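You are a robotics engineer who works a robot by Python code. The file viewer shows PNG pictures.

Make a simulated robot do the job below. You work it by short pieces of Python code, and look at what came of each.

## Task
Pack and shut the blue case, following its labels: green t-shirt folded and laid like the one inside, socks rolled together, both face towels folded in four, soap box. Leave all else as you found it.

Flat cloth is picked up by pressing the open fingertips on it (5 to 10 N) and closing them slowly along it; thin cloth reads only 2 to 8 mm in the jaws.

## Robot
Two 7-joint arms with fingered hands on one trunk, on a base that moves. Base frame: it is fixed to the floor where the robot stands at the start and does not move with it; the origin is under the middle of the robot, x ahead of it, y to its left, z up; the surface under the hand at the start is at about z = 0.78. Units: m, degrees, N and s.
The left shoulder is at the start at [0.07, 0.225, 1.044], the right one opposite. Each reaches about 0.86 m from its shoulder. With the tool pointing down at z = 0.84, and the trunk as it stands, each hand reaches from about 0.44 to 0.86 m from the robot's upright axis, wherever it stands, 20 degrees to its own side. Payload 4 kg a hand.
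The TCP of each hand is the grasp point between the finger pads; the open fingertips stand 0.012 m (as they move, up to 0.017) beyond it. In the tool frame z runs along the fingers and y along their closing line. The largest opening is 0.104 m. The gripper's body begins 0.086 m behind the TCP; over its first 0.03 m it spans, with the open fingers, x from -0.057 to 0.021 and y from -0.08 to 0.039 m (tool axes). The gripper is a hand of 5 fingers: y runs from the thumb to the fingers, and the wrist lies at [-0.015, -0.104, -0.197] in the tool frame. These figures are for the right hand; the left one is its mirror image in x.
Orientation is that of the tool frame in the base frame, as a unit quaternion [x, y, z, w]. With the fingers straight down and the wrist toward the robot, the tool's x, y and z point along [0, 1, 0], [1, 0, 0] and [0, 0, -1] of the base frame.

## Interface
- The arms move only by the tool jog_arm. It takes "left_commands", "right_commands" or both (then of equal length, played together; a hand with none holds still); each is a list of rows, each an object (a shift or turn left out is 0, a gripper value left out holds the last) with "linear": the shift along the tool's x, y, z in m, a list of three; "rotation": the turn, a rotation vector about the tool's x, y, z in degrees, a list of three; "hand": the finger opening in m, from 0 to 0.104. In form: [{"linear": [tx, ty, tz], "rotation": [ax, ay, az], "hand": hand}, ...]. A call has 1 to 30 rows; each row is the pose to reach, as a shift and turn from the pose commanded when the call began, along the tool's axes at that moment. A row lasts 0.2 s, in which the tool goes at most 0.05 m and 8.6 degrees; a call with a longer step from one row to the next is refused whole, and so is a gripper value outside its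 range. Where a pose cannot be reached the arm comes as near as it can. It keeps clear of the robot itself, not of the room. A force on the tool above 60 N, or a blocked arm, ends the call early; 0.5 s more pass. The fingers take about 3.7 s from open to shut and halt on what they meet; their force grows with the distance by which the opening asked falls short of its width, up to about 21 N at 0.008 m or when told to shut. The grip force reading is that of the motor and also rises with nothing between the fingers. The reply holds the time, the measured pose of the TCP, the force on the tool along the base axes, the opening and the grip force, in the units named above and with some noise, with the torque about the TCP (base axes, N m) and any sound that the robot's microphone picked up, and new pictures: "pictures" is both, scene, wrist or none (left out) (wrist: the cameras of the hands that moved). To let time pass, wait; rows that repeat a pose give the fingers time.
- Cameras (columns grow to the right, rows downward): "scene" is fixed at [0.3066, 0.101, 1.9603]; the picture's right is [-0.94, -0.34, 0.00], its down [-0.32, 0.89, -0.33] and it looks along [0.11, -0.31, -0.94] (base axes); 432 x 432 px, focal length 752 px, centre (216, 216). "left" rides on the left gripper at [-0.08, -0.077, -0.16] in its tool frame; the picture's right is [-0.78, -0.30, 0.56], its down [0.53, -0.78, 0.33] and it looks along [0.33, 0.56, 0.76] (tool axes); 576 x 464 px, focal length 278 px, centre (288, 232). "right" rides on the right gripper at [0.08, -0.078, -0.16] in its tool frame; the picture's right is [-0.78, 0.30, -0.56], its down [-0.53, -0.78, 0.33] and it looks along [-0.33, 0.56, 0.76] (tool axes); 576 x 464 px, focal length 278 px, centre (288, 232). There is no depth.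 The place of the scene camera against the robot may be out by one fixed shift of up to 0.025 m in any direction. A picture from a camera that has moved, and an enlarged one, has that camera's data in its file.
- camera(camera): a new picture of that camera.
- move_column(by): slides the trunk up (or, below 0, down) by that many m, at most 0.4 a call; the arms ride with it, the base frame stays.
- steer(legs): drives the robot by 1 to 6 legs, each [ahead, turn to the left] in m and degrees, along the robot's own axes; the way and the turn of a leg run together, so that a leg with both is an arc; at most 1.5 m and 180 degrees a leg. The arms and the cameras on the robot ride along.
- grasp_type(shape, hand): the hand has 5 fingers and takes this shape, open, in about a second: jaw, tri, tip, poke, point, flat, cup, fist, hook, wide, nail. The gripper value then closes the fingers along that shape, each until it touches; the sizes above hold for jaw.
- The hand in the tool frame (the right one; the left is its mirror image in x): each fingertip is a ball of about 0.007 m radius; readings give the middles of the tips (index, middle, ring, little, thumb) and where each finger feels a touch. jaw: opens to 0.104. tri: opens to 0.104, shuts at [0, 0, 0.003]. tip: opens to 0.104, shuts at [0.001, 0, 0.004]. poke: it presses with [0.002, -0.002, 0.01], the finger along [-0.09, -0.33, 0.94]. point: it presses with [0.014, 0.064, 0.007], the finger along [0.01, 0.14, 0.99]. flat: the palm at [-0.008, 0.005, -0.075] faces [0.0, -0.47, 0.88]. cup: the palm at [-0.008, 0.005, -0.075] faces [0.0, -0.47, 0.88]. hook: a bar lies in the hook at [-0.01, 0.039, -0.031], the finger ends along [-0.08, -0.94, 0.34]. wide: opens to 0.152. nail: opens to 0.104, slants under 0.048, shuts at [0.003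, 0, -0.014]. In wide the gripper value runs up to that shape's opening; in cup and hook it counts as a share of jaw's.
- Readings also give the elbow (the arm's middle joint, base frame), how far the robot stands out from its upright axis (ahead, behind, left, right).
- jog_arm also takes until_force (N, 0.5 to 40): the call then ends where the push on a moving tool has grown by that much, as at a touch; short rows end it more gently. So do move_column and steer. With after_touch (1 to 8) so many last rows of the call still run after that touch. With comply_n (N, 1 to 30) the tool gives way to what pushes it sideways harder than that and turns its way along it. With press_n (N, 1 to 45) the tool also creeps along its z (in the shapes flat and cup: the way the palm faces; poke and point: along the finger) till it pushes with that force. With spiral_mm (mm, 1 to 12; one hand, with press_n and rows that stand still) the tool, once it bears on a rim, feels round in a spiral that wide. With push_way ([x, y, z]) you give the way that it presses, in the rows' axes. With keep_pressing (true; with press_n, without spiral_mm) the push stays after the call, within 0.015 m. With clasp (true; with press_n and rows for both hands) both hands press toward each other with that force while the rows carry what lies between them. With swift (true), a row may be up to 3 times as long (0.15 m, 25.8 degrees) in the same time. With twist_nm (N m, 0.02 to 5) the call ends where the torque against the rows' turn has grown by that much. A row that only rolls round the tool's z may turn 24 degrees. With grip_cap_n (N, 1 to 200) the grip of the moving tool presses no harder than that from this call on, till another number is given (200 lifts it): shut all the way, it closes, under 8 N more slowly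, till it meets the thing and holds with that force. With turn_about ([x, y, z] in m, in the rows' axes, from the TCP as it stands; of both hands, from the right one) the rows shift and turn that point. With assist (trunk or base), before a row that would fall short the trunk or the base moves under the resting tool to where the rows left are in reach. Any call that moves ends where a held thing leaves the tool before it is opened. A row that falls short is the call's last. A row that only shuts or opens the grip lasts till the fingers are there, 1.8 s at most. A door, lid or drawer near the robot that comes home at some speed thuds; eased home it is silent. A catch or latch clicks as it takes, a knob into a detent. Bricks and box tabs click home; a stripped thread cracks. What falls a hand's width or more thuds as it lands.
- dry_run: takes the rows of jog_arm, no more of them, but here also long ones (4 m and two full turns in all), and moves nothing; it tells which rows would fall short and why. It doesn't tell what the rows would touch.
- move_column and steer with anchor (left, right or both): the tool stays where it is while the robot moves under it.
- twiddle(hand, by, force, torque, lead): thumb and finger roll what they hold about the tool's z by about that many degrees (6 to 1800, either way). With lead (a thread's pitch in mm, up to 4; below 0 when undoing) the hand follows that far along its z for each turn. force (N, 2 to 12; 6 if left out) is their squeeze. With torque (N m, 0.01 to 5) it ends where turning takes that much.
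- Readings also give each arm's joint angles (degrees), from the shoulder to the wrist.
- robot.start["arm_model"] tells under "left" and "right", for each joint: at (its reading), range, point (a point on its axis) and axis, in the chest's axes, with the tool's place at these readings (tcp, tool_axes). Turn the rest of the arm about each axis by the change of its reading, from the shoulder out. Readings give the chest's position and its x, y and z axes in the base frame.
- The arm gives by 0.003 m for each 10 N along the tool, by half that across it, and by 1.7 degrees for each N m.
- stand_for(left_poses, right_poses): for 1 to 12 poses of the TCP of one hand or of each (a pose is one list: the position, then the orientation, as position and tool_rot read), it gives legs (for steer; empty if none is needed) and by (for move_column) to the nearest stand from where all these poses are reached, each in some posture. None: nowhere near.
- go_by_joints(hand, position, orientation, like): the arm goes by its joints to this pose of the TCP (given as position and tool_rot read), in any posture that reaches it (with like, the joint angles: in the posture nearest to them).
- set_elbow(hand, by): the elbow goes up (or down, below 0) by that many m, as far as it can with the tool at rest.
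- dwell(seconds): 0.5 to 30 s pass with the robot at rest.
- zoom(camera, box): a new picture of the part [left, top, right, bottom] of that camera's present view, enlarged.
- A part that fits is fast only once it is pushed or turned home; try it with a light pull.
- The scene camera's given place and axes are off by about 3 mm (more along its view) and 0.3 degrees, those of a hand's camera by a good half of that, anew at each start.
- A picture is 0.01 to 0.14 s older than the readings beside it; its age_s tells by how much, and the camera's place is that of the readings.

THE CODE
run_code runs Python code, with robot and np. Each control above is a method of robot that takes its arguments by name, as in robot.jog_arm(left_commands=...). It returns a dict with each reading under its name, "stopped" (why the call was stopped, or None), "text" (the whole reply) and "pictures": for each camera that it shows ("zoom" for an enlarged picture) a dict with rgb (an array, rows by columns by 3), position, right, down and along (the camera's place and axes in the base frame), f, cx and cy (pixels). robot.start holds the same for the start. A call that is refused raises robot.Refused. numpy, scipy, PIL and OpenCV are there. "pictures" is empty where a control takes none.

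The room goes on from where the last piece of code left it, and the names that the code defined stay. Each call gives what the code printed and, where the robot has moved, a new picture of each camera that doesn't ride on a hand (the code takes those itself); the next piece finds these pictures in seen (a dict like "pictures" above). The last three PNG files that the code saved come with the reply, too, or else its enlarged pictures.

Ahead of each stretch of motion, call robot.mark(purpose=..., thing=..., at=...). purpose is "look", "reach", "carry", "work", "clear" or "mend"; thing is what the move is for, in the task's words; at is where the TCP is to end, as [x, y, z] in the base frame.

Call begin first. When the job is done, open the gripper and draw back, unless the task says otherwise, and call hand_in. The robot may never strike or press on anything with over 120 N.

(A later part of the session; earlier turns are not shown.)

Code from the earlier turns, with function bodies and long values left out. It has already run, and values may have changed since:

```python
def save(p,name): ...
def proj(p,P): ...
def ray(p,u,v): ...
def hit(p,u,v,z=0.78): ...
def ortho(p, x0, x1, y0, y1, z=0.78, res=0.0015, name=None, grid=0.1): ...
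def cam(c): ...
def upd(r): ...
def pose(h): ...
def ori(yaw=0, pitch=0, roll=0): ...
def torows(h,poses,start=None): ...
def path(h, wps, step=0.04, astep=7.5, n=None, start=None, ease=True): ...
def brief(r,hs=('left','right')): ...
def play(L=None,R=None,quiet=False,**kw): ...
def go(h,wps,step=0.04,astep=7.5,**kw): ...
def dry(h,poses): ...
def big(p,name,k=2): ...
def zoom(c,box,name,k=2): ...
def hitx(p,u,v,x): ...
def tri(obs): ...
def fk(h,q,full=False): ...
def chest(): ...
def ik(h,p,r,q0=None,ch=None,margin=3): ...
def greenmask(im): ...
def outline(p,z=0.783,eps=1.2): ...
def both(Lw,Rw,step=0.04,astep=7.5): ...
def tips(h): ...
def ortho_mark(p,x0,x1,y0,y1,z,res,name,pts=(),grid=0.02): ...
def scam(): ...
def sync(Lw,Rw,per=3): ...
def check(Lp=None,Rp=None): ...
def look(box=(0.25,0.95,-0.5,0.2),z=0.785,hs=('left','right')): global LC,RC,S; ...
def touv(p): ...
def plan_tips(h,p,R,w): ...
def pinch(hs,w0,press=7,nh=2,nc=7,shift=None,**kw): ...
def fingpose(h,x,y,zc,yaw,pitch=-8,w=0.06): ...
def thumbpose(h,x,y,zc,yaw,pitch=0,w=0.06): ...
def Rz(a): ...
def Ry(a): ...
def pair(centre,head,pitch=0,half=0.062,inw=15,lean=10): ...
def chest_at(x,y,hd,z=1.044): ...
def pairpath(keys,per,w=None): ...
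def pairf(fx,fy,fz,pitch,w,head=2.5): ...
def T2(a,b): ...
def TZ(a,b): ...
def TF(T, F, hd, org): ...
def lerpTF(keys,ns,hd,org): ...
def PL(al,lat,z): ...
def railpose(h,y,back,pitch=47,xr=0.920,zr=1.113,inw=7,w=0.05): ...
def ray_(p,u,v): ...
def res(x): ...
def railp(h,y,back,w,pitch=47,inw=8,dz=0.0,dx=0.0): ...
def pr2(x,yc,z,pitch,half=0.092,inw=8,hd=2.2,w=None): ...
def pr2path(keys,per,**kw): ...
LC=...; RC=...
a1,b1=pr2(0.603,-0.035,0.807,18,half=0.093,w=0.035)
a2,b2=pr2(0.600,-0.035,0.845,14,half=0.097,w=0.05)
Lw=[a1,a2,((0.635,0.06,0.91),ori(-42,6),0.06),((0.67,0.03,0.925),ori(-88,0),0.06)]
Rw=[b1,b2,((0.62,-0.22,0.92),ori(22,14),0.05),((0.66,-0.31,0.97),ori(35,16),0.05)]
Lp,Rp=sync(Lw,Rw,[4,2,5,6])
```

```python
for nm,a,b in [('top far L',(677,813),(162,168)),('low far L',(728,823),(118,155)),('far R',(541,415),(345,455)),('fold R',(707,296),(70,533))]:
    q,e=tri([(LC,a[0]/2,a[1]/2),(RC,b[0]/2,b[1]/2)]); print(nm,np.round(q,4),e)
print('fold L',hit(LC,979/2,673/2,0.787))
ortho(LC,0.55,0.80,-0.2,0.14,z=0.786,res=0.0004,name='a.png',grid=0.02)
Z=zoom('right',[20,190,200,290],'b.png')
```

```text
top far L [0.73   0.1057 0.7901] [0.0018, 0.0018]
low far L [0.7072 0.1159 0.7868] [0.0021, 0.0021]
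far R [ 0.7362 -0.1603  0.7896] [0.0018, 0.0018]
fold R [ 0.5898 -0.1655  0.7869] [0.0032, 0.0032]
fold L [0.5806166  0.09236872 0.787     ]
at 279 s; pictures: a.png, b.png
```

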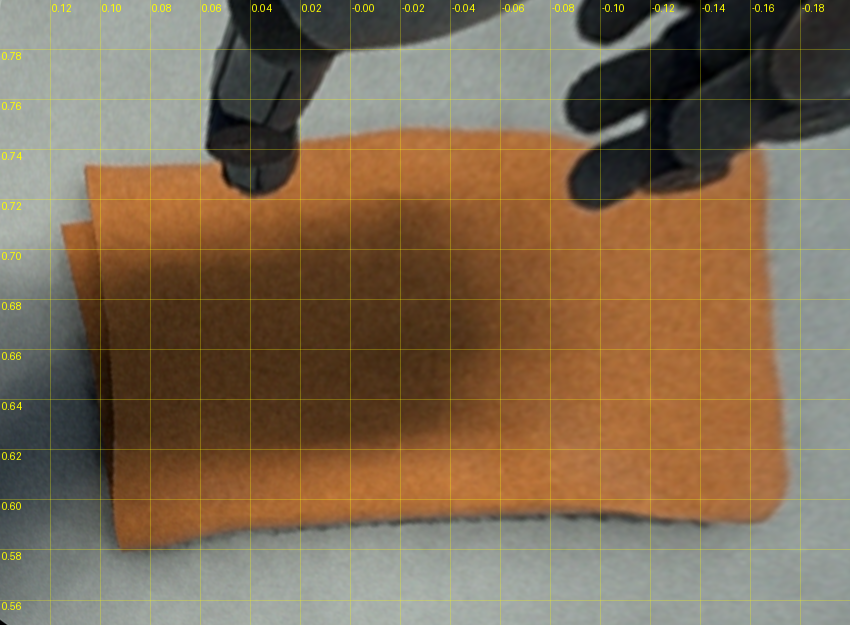

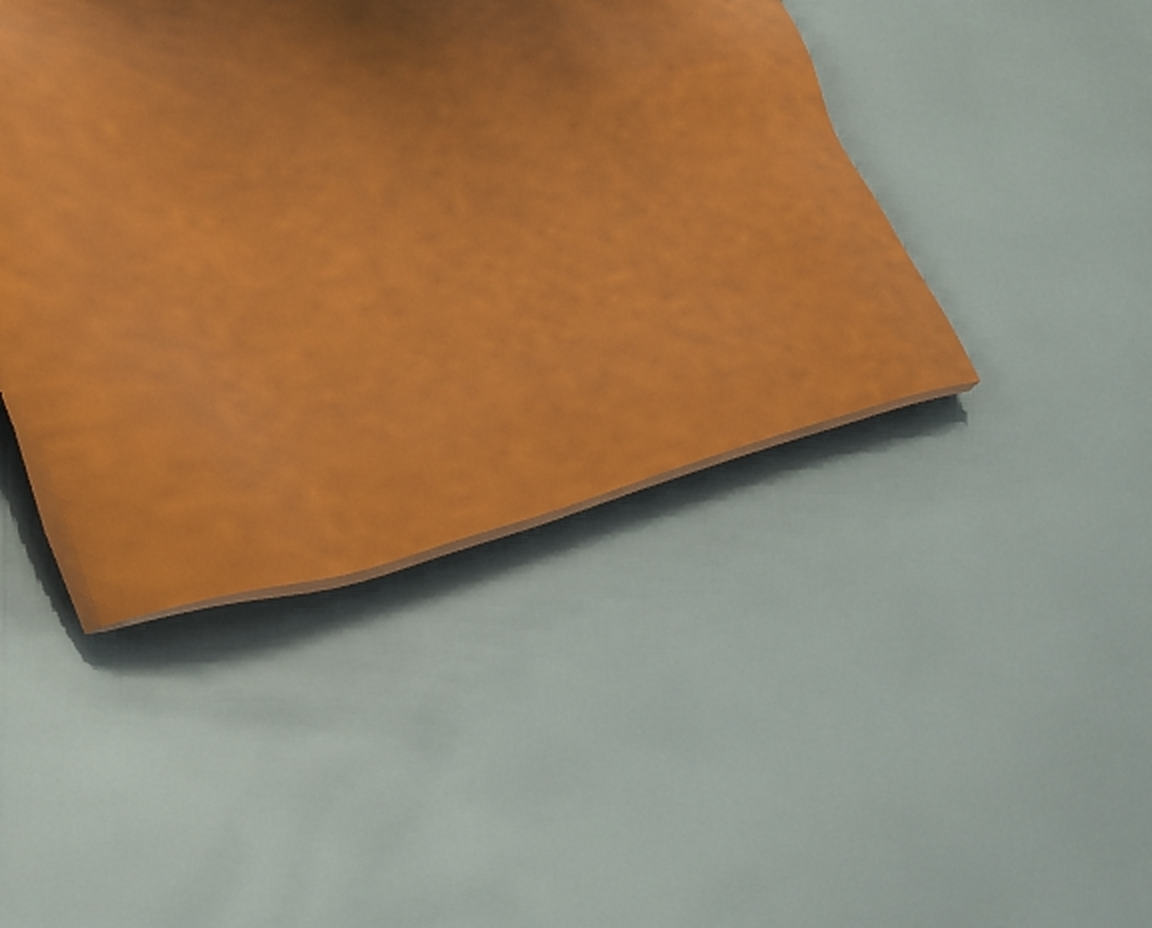

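```python
robot.mark(purpose='mend',thing='orange face towel',at=[0.62,0.056,0.797])
oL=(0.588,0.058); oR=(0.592,-0.132); hL,hR=-6,10
k0=(-0.013,0.7878,0.040,0.7940)
a=TF(k0[:2],k0[2:],hL,oL); b=TF(k0[:2],k0[2:],hR,oR)
Lw=[((0.625,0.056,0.875),ori(-35,4),a[2]),((a[0][0],a[0][1],0.825),a[1],a[2]),a]
Rw=[((0.615,-0.18,0.88),ori(18,9),b[2]),((b[0][0],b[0][1],0.825),b[1],b[2]),b]
Lp,Rp=sync(Lw,Rw,[8,5,3])
keys=[k0,(0.006,0.7878,0.040,0.7935),(0.018,0.791,0.039,0.7935),(0.024,0.7935,0.038,0.794)]
Lq=lerpTF(keys,[4,3,2],hL,oL); Rq=lerpTF(keys,[4,3,2],hR,oR)
Lp+=Lq+[Lq[-1]]; Rp+=Rq+[Rq[-1]]
if check(Lp,Rp):
    r=play(Lp,Rp,grip_cap_n=12)
    LC=cam('left'); RC=cam('right'); big(LC,'a.png'); big(RC,'b.png')
    print(np.round(tips('left'),4),np.round(tips('right'),4))
    Z3=zoom('scene',[0,200,130,410],'c.png')
```

```text
t 285.1 stopped: None
  left [0.619  0.0553 0.7977] y [ 0.99 -0.11  0.04] z [ 0.04 -0.01 -1.  ] F [-2.6, 0.1, -0.6] w 0.0097 gf 11.8 J [107.3, 35.2, -120.6, 121.0, 48.8, -66.1, 100.2] elb [0.478, 0.364, 1.118]
  right [ 0.6227 -0.1269  0.7973] y [0.98 0.18 0.04] z [ 0.04  0.   -1.  ] F [-0.5, 0.9, 2.9] w 0.013 gf 12.3 J [105.6, 32.8, -118.8, 113.8, 51.2, -53.7, 82.8] elb [0.402, -0.422, 1.113]
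   left joints allow a turn about the tool's z of: [50.0, -100.0] | right joints allow a turn about the tool's z of: [120.0, -30.0]
[[0.6294 0.0482 0.7944]
 [0.6321 0.0653 0.7936]
 [0.63   0.0823 0.7983]
 [0.6326 0.0965 0.8105]
 [0.6125 0.0556 0.7963]] [[ 0.6334 -0.1188  0.7949]
 [ 0.6362 -0.1354  0.7957]
 [ 0.6355 -0.1522  0.7985]
 [ 0.6411 -0.1669  0.8093]
 [ 0.6168 -0.1267  0.7966]]
at 285 s; pictures: scene, a.png, b.png, c.png
```

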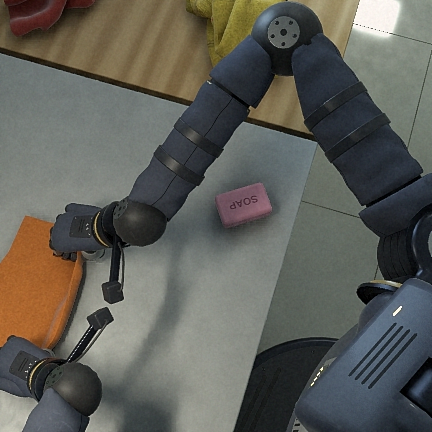

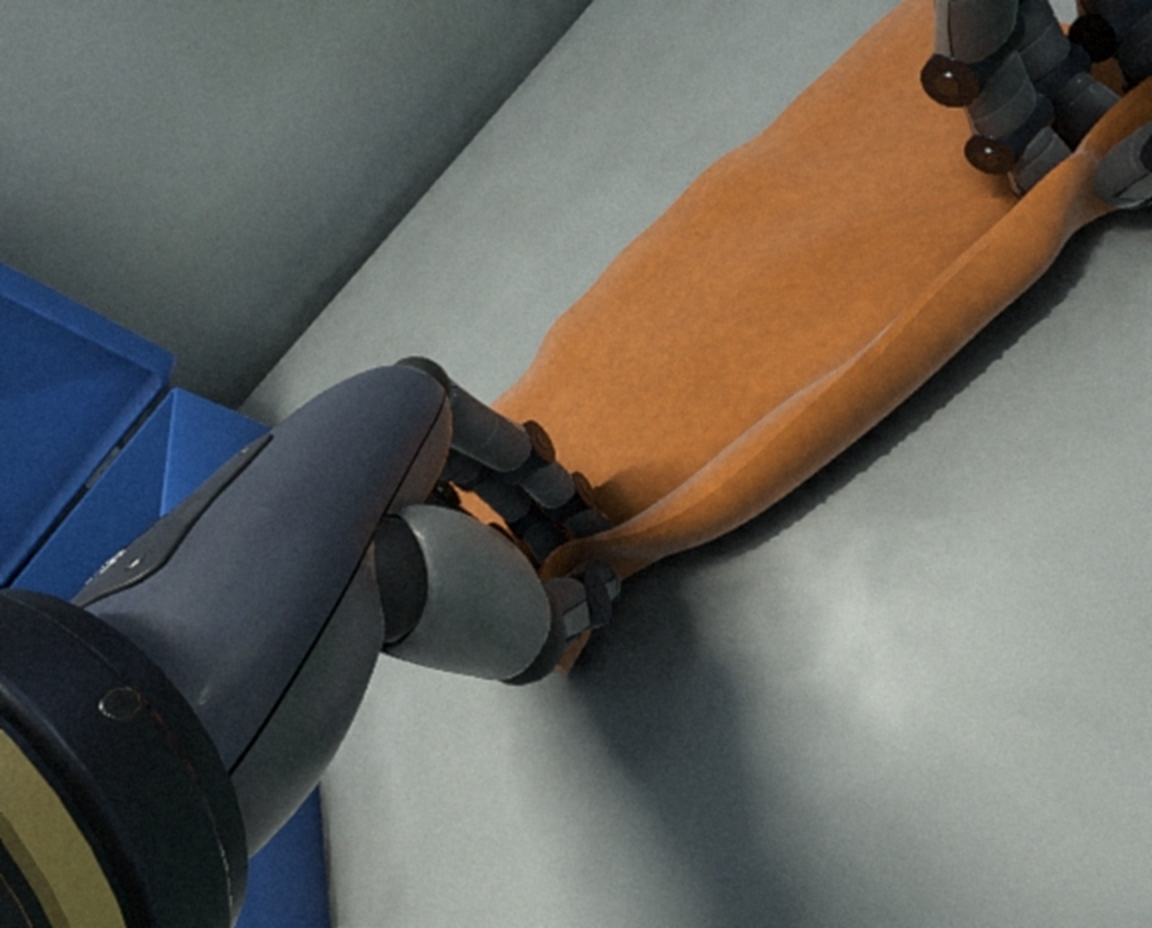

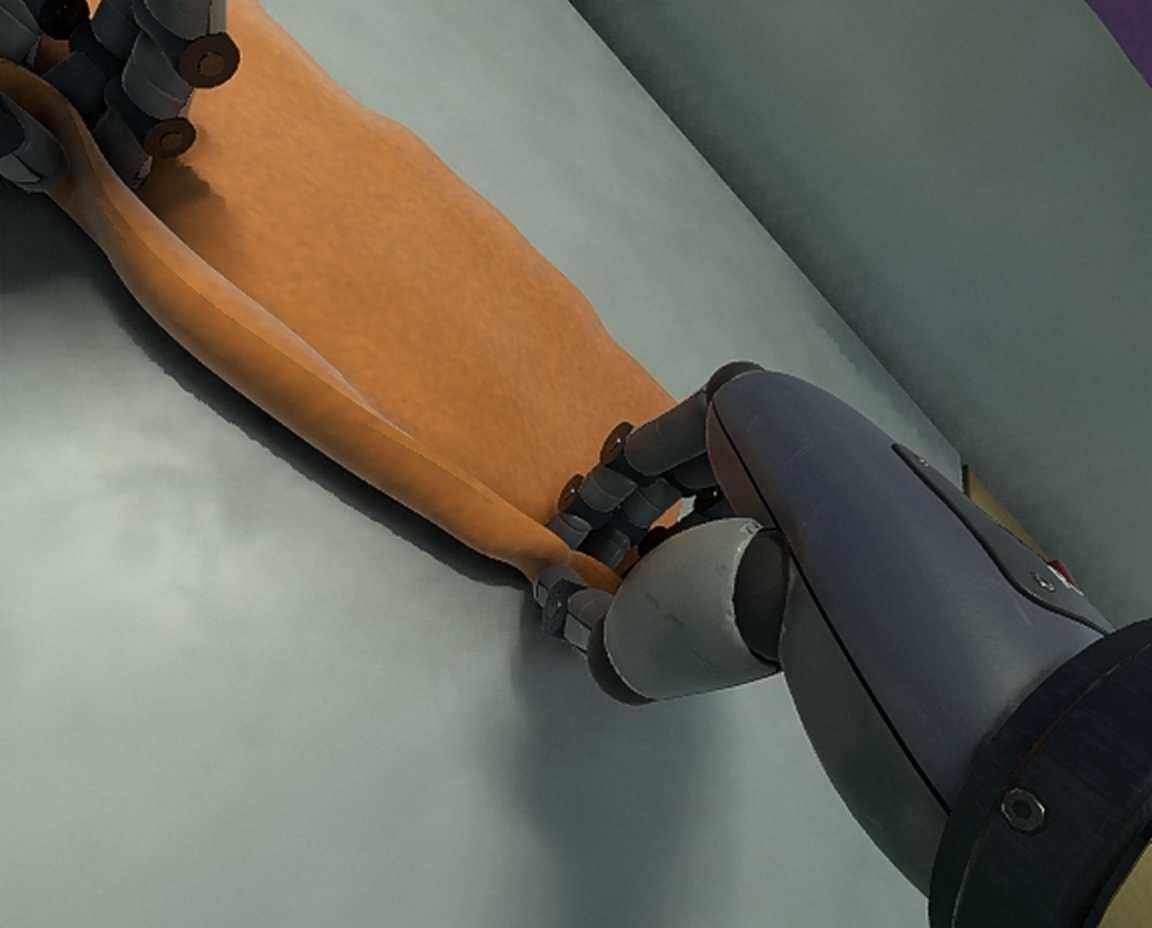

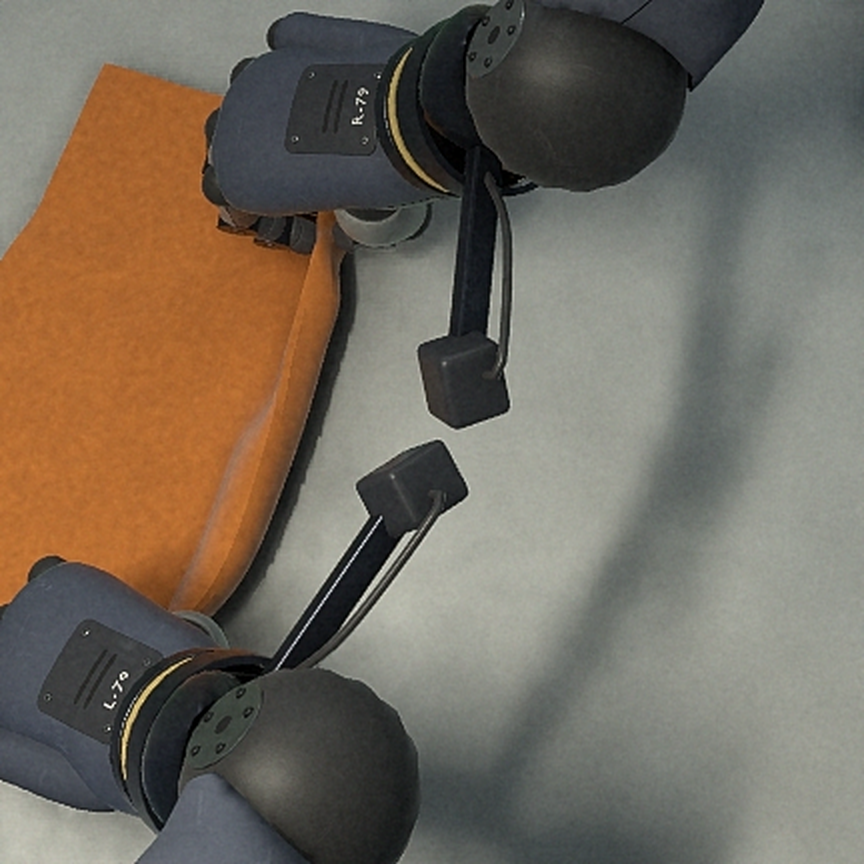

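```python
robot.mark(purpose='mend',thing='orange face towel',at=[0.616,0.058,0.802])
Lp,Rp=pr2path([(0.645,-0.036,0.84,3),(0.70,-0.035,0.91,6),(0.725,-0.034,0.945,8)],[2,3,3],half=0.0915)
if check(Lp,Rp):
    r=play(Lp,Rp)
    LC=cam('left'); RC=cam('right'); big(LC,'a.png'); big(RC,'b.png')
```

```text
t 287.2 stopped: None
  left [0.7217 0.0575 0.944 ] y [ 0.99 -0.1   0.14] z [ 0.14 -0.01 -0.99] F [-1.3, -0.2, -1.9] w 0.0089 gf 12.2 J [119.2, 34.2, -114.1, 102.7, 67.5, -62.4, 77.5] elb [0.458, 0.36, 1.178]
  right [ 0.729  -0.1258  0.944 ] y [0.98 0.17 0.13] z [ 0.13  0.03 -0.99] F [0.2, 0.0, 0.1] w 0.0083 gf 11.9 J [115.1, 27.7, -111.2, 92.1, 74.7, -51.3, 58.5] elb [0.401, -0.395, 1.167]
   left joints allow a turn about the tool's z of: [160.0, -140.0] | right joints allow a turn about the tool's z of: [130.0, -110.0]
at 288 s; pictures: scene, a.png, b.png
```

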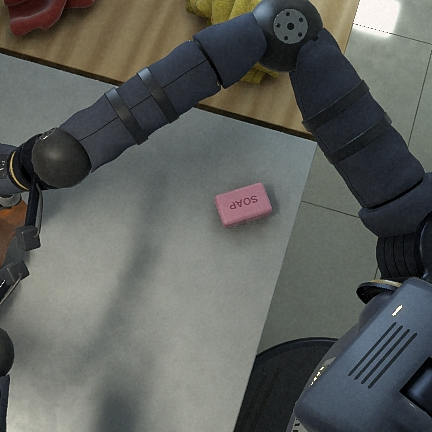

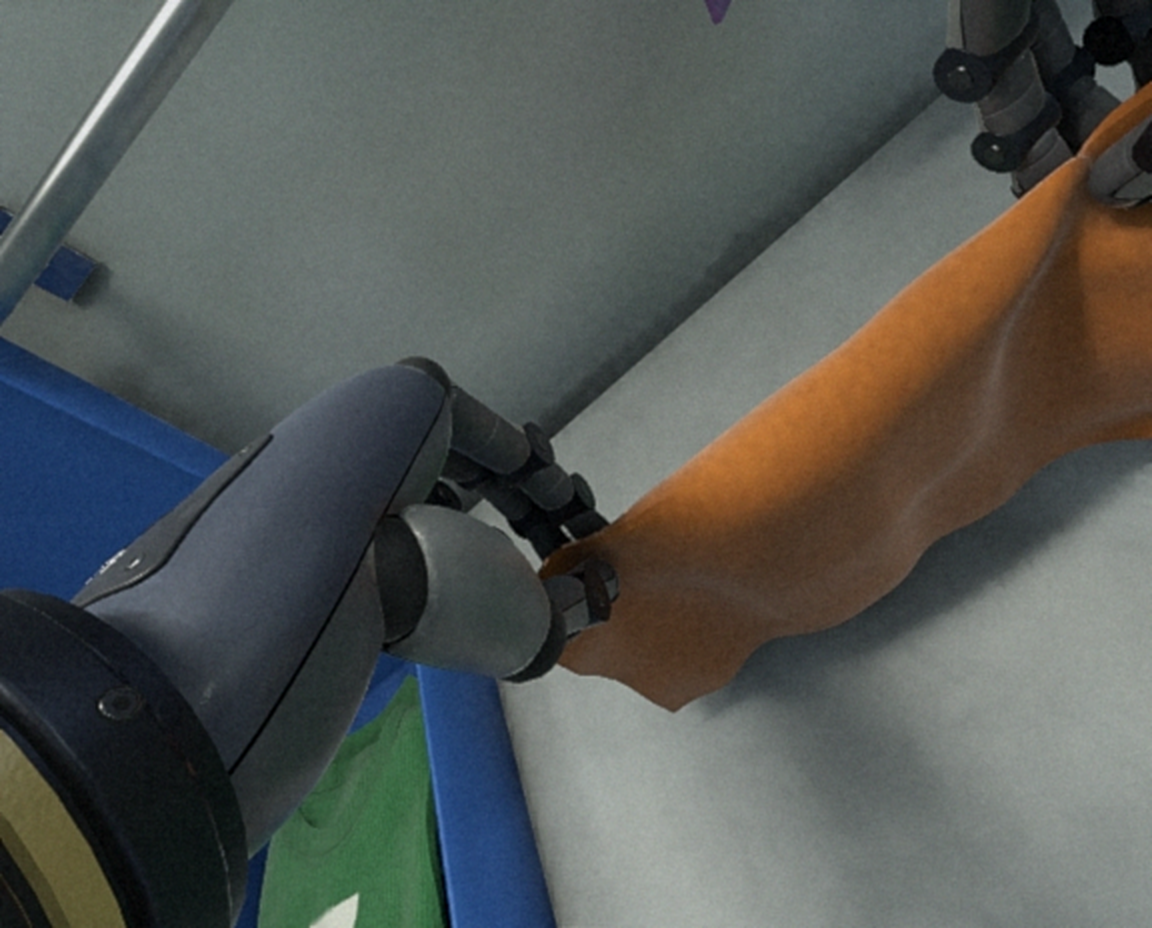

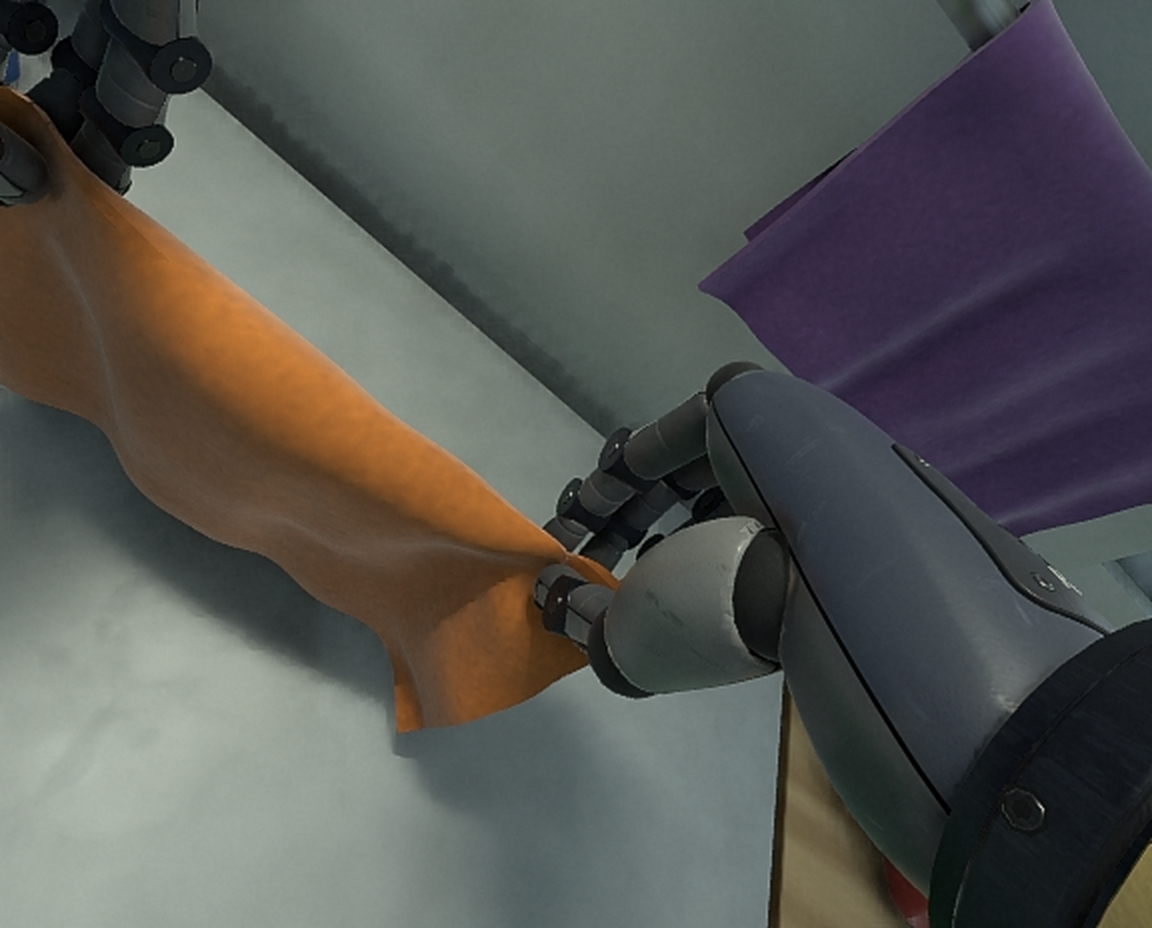

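```python
for nm,a,b in [('now valley L',(772,638),(100,425)),('now valley M',(928,543),(262,553)),('now valley R',(1075,450),(375,630)),('before L',(752,636),(85,428)),('before M',(905,540),(245,552)),('before R',(1110,432),(370,642))]:
    q,e=tri([(LC,a[0]/2,a[1]/2),(RC,b[0]/2,b[1]/2)]); print(nm,np.round(q,4),e)
```

```text
now valley L [0.7125 0.0359 0.8355] [0.0034, 0.0034]
now valley M [ 0.7157 -0.0417  0.8224] [0.002, 0.002]
now valley R [ 0.7091 -0.0996  0.8442] [0.0023, 0.0023]
before L [0.723 0.049 0.809] [0.0015, 0.0015]
before M [ 0.717  -0.0357  0.8221] [0.0028, 0.0028]
before R [ 0.6915 -0.0952  0.8844] [0.0005, 0.0005]
at 288 s; pictures: none, as the robot has not moved
```

```python
Lp,Rp=pr2path([(0.722,-0.034,0.922,4),(0.695,-0.034,0.890,6),(0.658,-0.034,0.853,12),(0.626,-0.035,0.820,19),(0.610,-0.035,0.802,22)],[2,2,3,3,2],half=0.0925)
if check(Lp,Rp):
    r=play(Lp,Rp)
    LC=cam('left'); RC=cam('right'); big(LC,'a.png'); big(RC,'b.png'); Z3=zoom('scene',[0,200,130,410],'c.png')
```

```text
t 292.8 stopped: None
  left [0.6066 0.0576 0.8018] y [ 0.92 -0.09  0.38] z [ 0.38 -0.04 -0.93] F [-0.2, -2.5, 0.9] w 0.0065 gf 11.4 J [101.8, 34.1, -125.3, 132.1, 18.7, -82.9, 118.0] elb [0.486, 0.358, 1.093]
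  right [ 0.6136 -0.1282  0.8031] y [0.91 0.17 0.38] z [ 0.38  0.07 -0.92] F [-0.3, 2.1, 2.7] w 0.0076 gf 11.9 J [96.0, 39.5, -117.8, 126.1, 13.5, -63.3, 100.8] elb [0.385, -0.453, 1.065]
   left joints allow a turn about the tool's z of: [70.0, -70.0] | right joints allow a turn about the tool's z of: [100.0, -350.0]
at 293 s; pictures: scene, a.png, b.png, c.png
```

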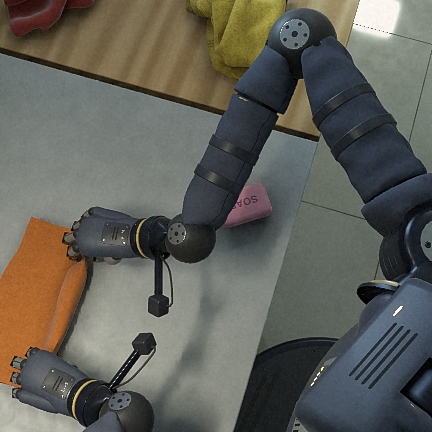

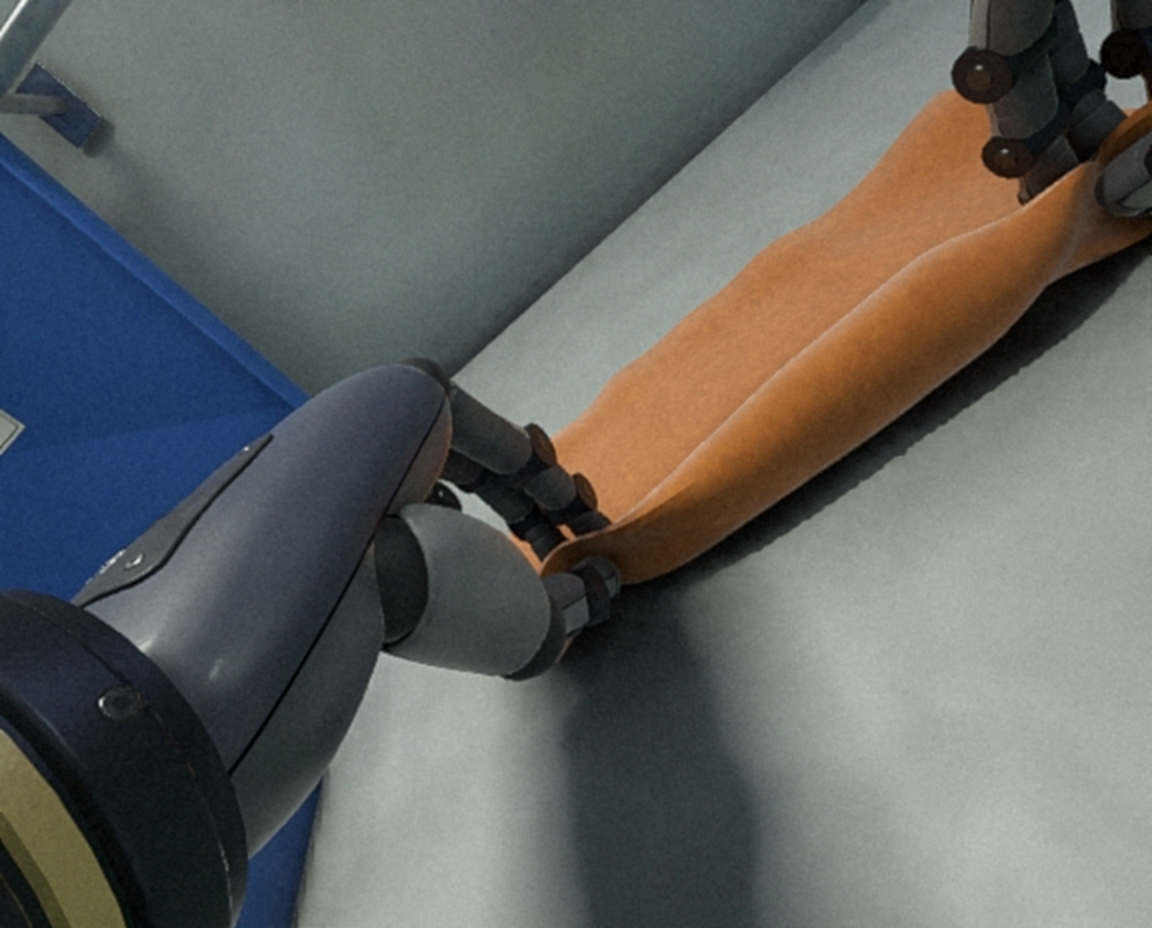

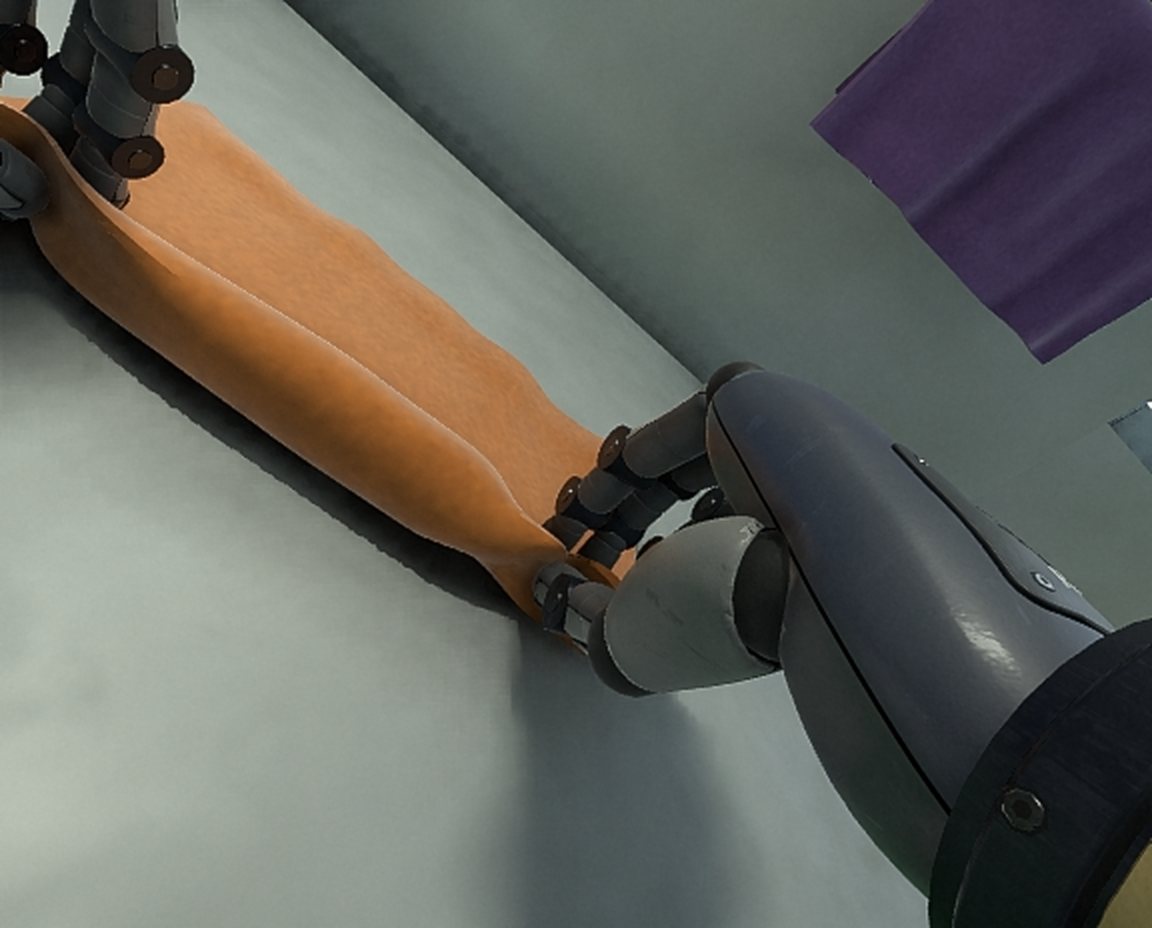

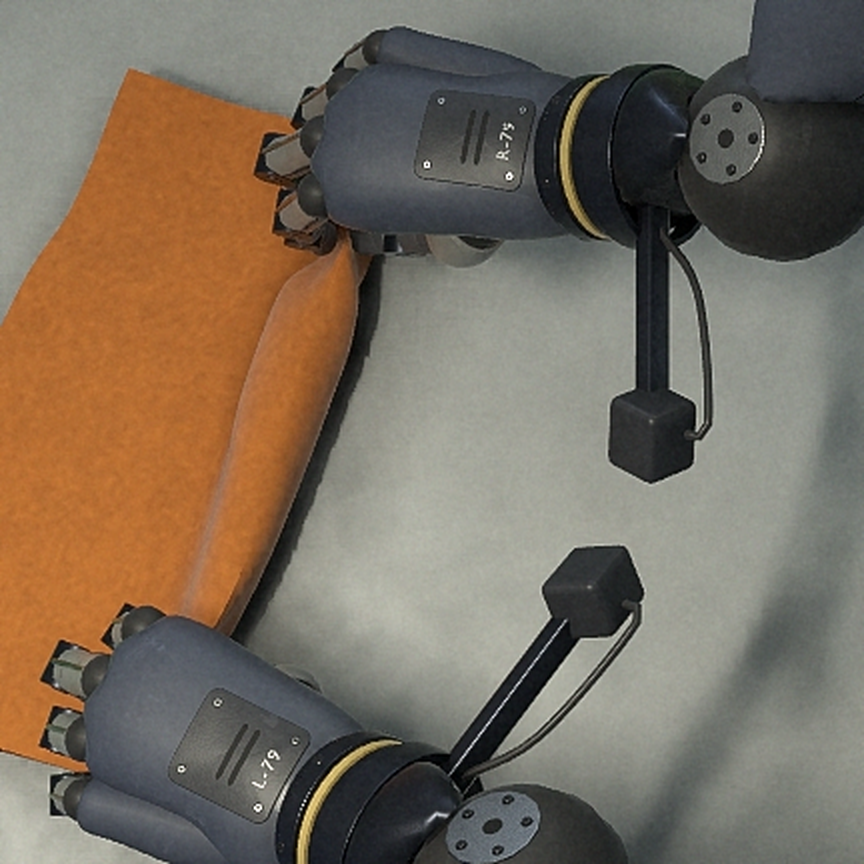

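```python
robot.mark(purpose='clear',thing='orange face towel',at=[0.67,0.03,0.925])
a1,b1=pr2(0.590,-0.035,0.807,18,half=0.0925,w=0.035)
a2,b2=pr2(0.580,-0.035,0.84,14,half=0.097,w=0.05)
Lw=[a1,a2,((0.62,0.06,0.90),ori(-42,6),0.06),((0.66,0.02,0.915),ori(-88,0),0.06)]
Rw=[b1,b2,((0.61,-0.22,0.91),ori(22,14),0.05),((0.66,-0.30,0.95),ori(45,14),0.05)]
Lp,Rp=sync(Lw,Rw,[4,2,5,6])
if check(Lp,Rp):
    r=play(Lp,Rp)
    look(box=(0.52,0.82,-0.22,0.15),z=0.787)
    ortho(LC,0.55,0.80,-0.2,0.14,z=0.786,res=0.0004,name='c.png',grid=0.02)
```

```text
t 297.2 stopped: None
  left [0.6603 0.0197 0.9151] y [ 0.03 -1.   -0.  ] z [-0. -0. -1.] F [-0.6, -0.7, -1.1] w 0.0592 gf 0.2 J [107.0, 35.7, -104.0, 85.9, 127.6, -57.6, -41.4] elb [0.476, 0.365, 1.123]
  right [ 0.6608 -0.2999  0.9484] y [0.69 0.69 0.24] z [ 0.16  0.17 -0.97] F [1.0, 0.6, 2.2] w 0.0496 gf 0.0 J [112.5, 61.0, -108.5, 93.2, 123.9, -44.5, -30.4] elb [0.277, -0.525, 1.108]
   left joints allow a turn about the tool's z of: [110.0, -220.0] | right joints allow a turn about the tool's z of: [210.0, -140.0]
at 297 s; pictures: scene, a.png, b.png, c.png
```

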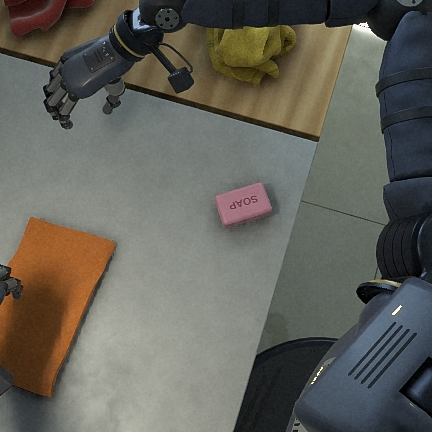

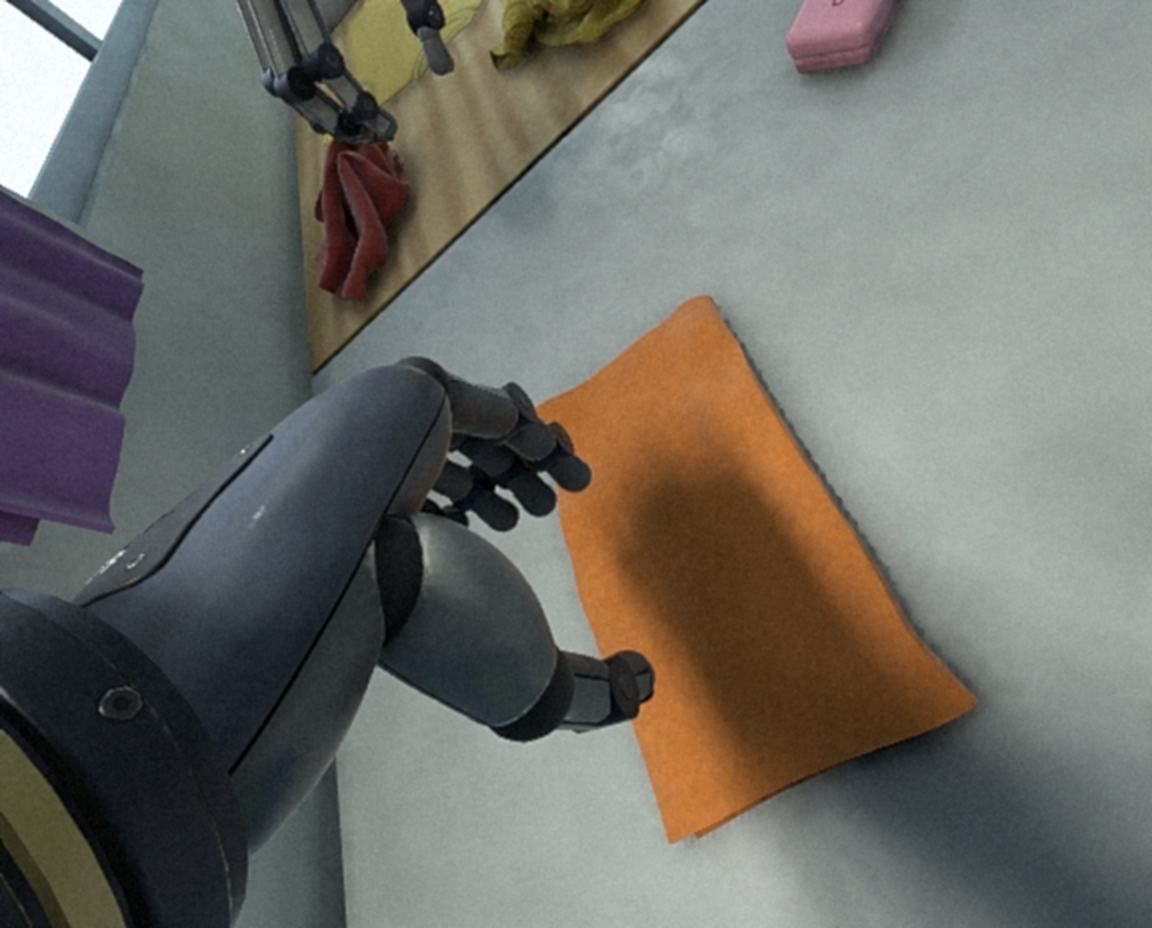

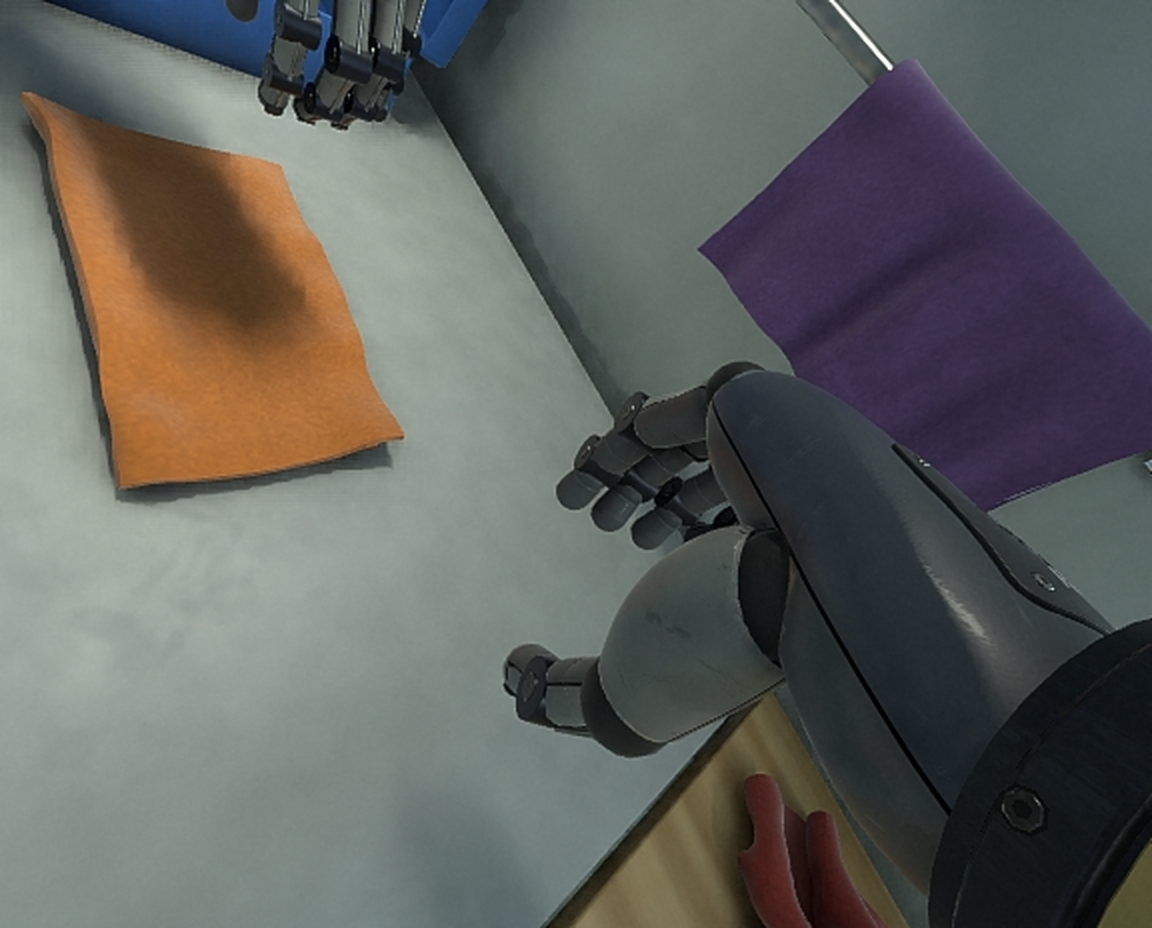

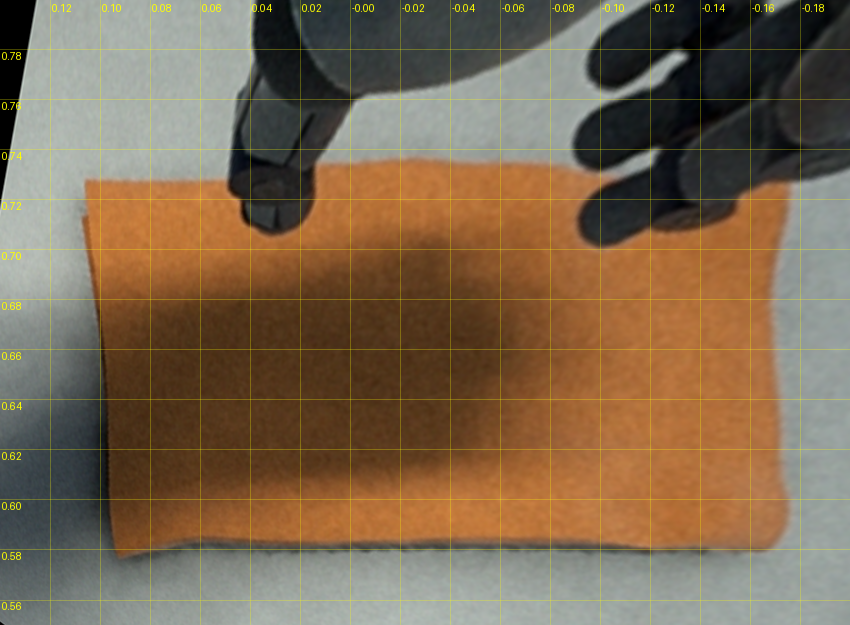

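```python
Z=zoom('right',[130,180,226,257],'a.png')
for nm,a,b in [('top far L',(670,842),(281,166)),('far R',(537,408),(403,436)),('fold R',(707,296),(120,489)),('fold L',(977,704),(25,94))]:
    q,e=tri([(LC,a[0]/2,a[1]/2),(RC,b[0]/2,b[1]/2)]); print(nm,np.round(q,4),e)
Z2=zoom('left',[250,140,370,237],'b.png'); Z3=zoom('scene',[0,205,72,277],'c.png')
```

```text
top far L [0.723  0.1053 0.7917] [0.0014, 0.0014]
far R [ 0.7186 -0.1592  0.804 ] [0.002, 0.002]
fold R [ 0.5786 -0.167   0.7867] [0.0029, 0.0029]
fold L [0.576  0.0935 0.799 ] [0.002, 0.002]
at 297 s; pictures: a.png, b.png, c.png
```

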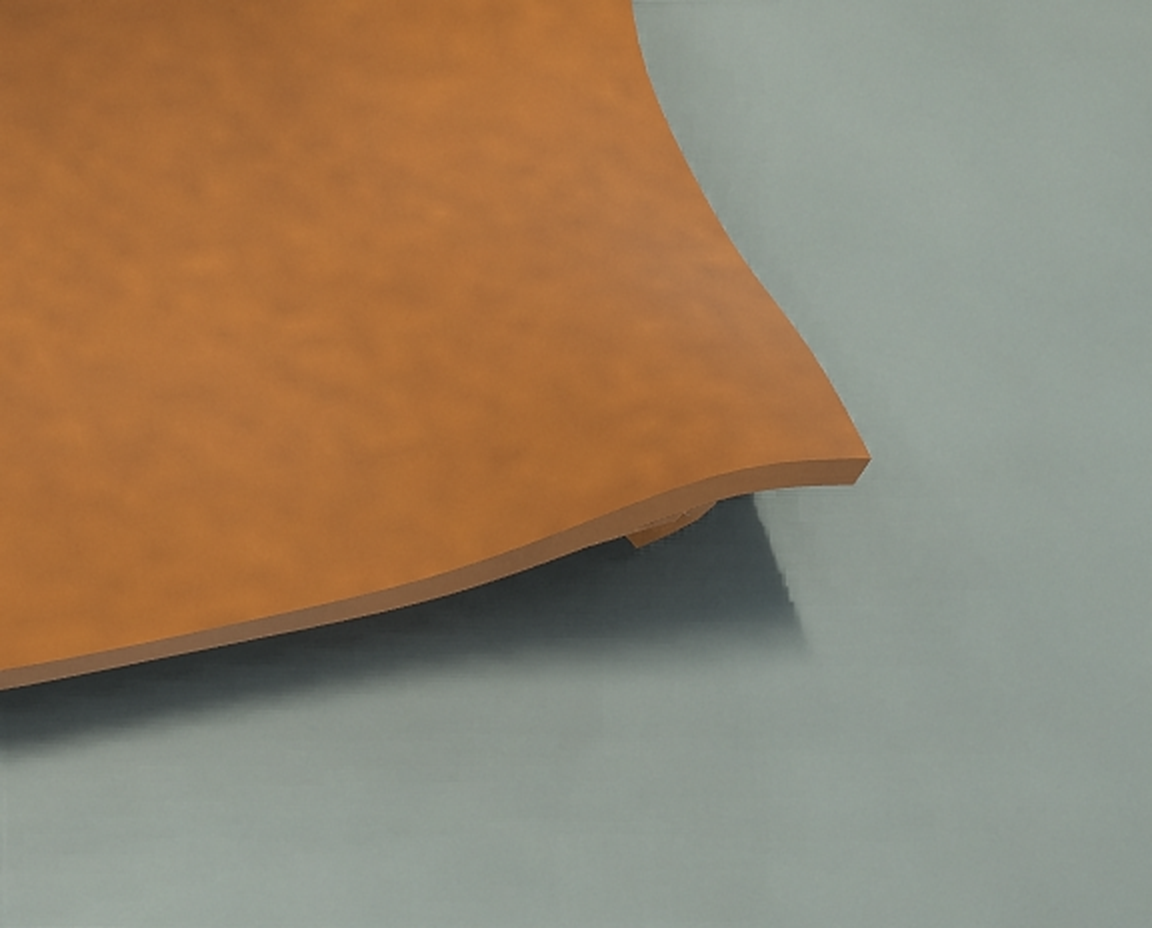

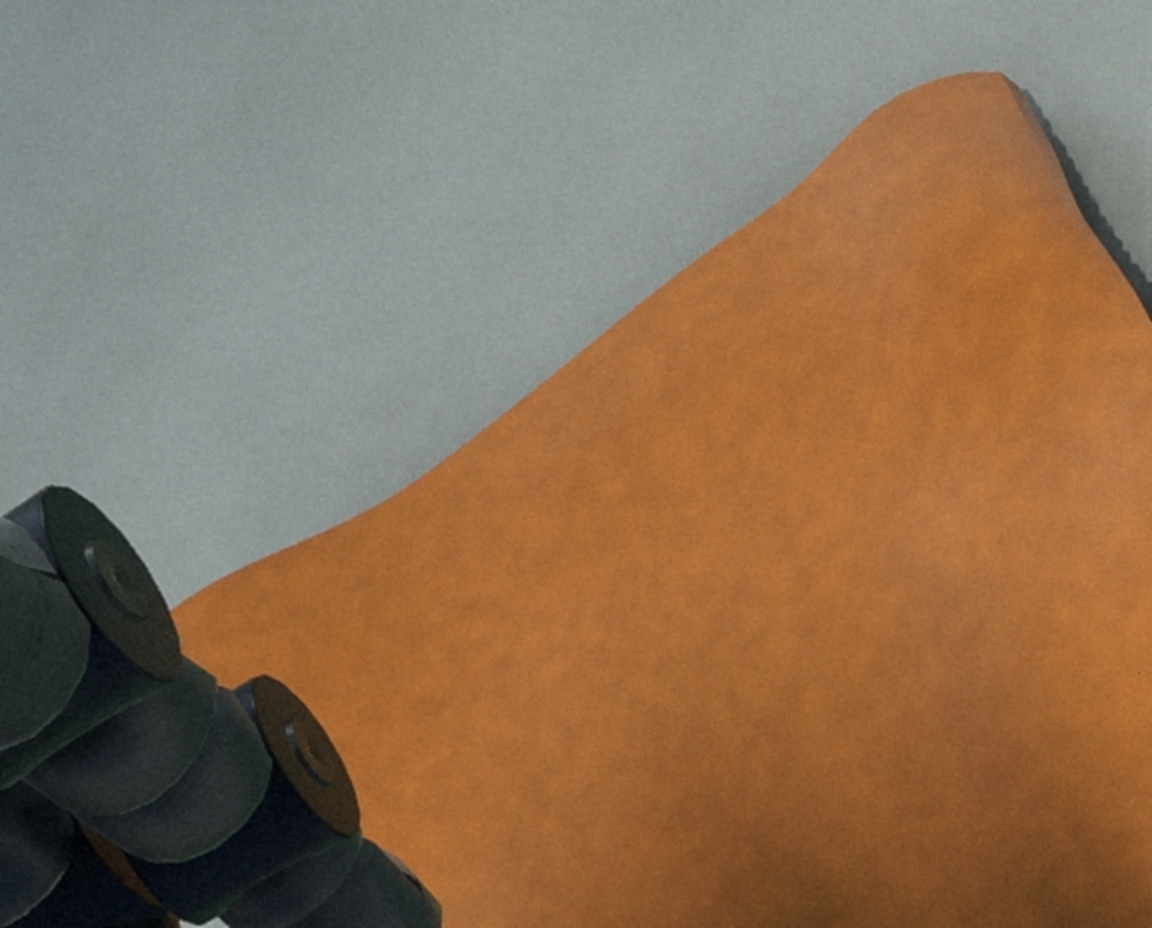

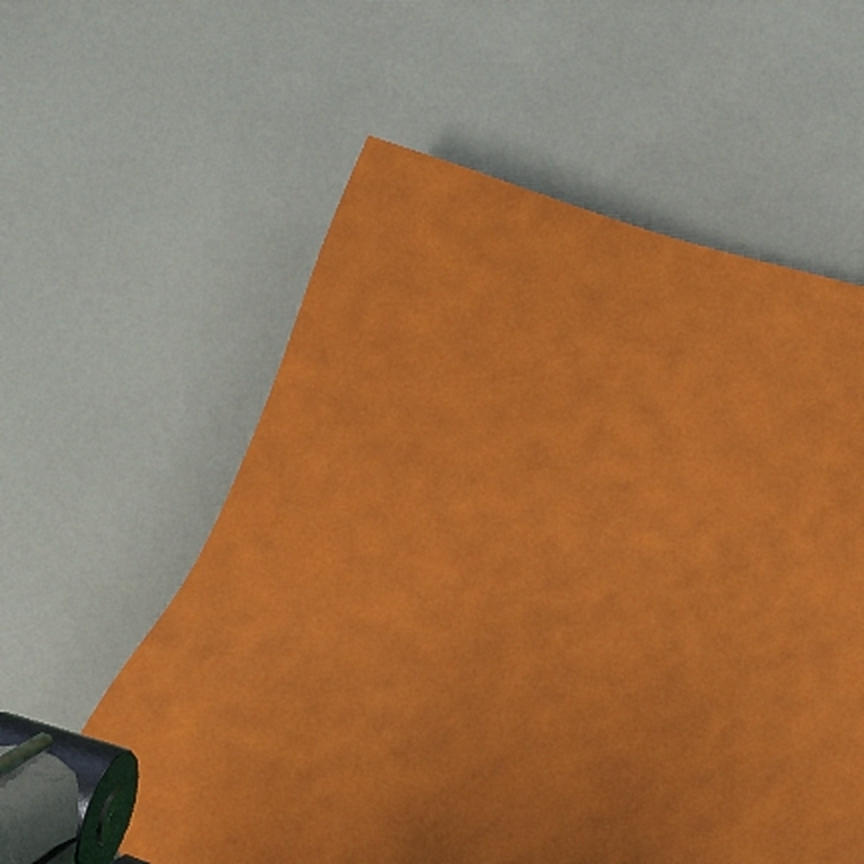

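```python
robot.mark(purpose='work',thing='orange face towel',at=[0.65,-0.046,0.793])
Lp=sync([((0.651,-0.036,0.85),ori(-88.5,0),0.05),((0.650,-0.046,0.798),ori(-88.5,0),0.05)],None,[3,3])[0]
r=play(Lp)
r=pinch(['left'],0.05,press=6.5,nh=2,nc=7,grip_cap_n=16)
LC=cam('left'); RC=cam('right'); big(LC,'a.png'); big(RC,'b.png')
```

```text
t 298.9 stopped: None
  left [ 0.6503 -0.0464  0.7979] y [ 0.03 -1.   -0.  ] z [-0. -0. -1.] F [-1.6, -1.9, 2.8] w 0.0499 gf 0.1 J [96.7, 26.3, -109.4, 84.3, 121.2, -42.8, -38.9] elb [0.505, 0.314, 1.076]
   left joints allow a turn about the tool's z of: [120.0, -20.0]
t 302.8 stopped: None
  left [ 0.651  -0.048   0.7953] y [ 0.03 -1.    0.01] z [ 0.   -0.01 -1.  ] F [-3.4, -3.2, 6.9] w 0.0168 gf 16.3 J [96.1, 26.2, -109.1, 84.1, 120.9, -42.5, -39.1] elb [0.506, 0.313, 1.072]
   left joints allow a turn about the tool's z of: [120.0, -20.0]
at 303 s; pictures: scene, a.png, b.png
```

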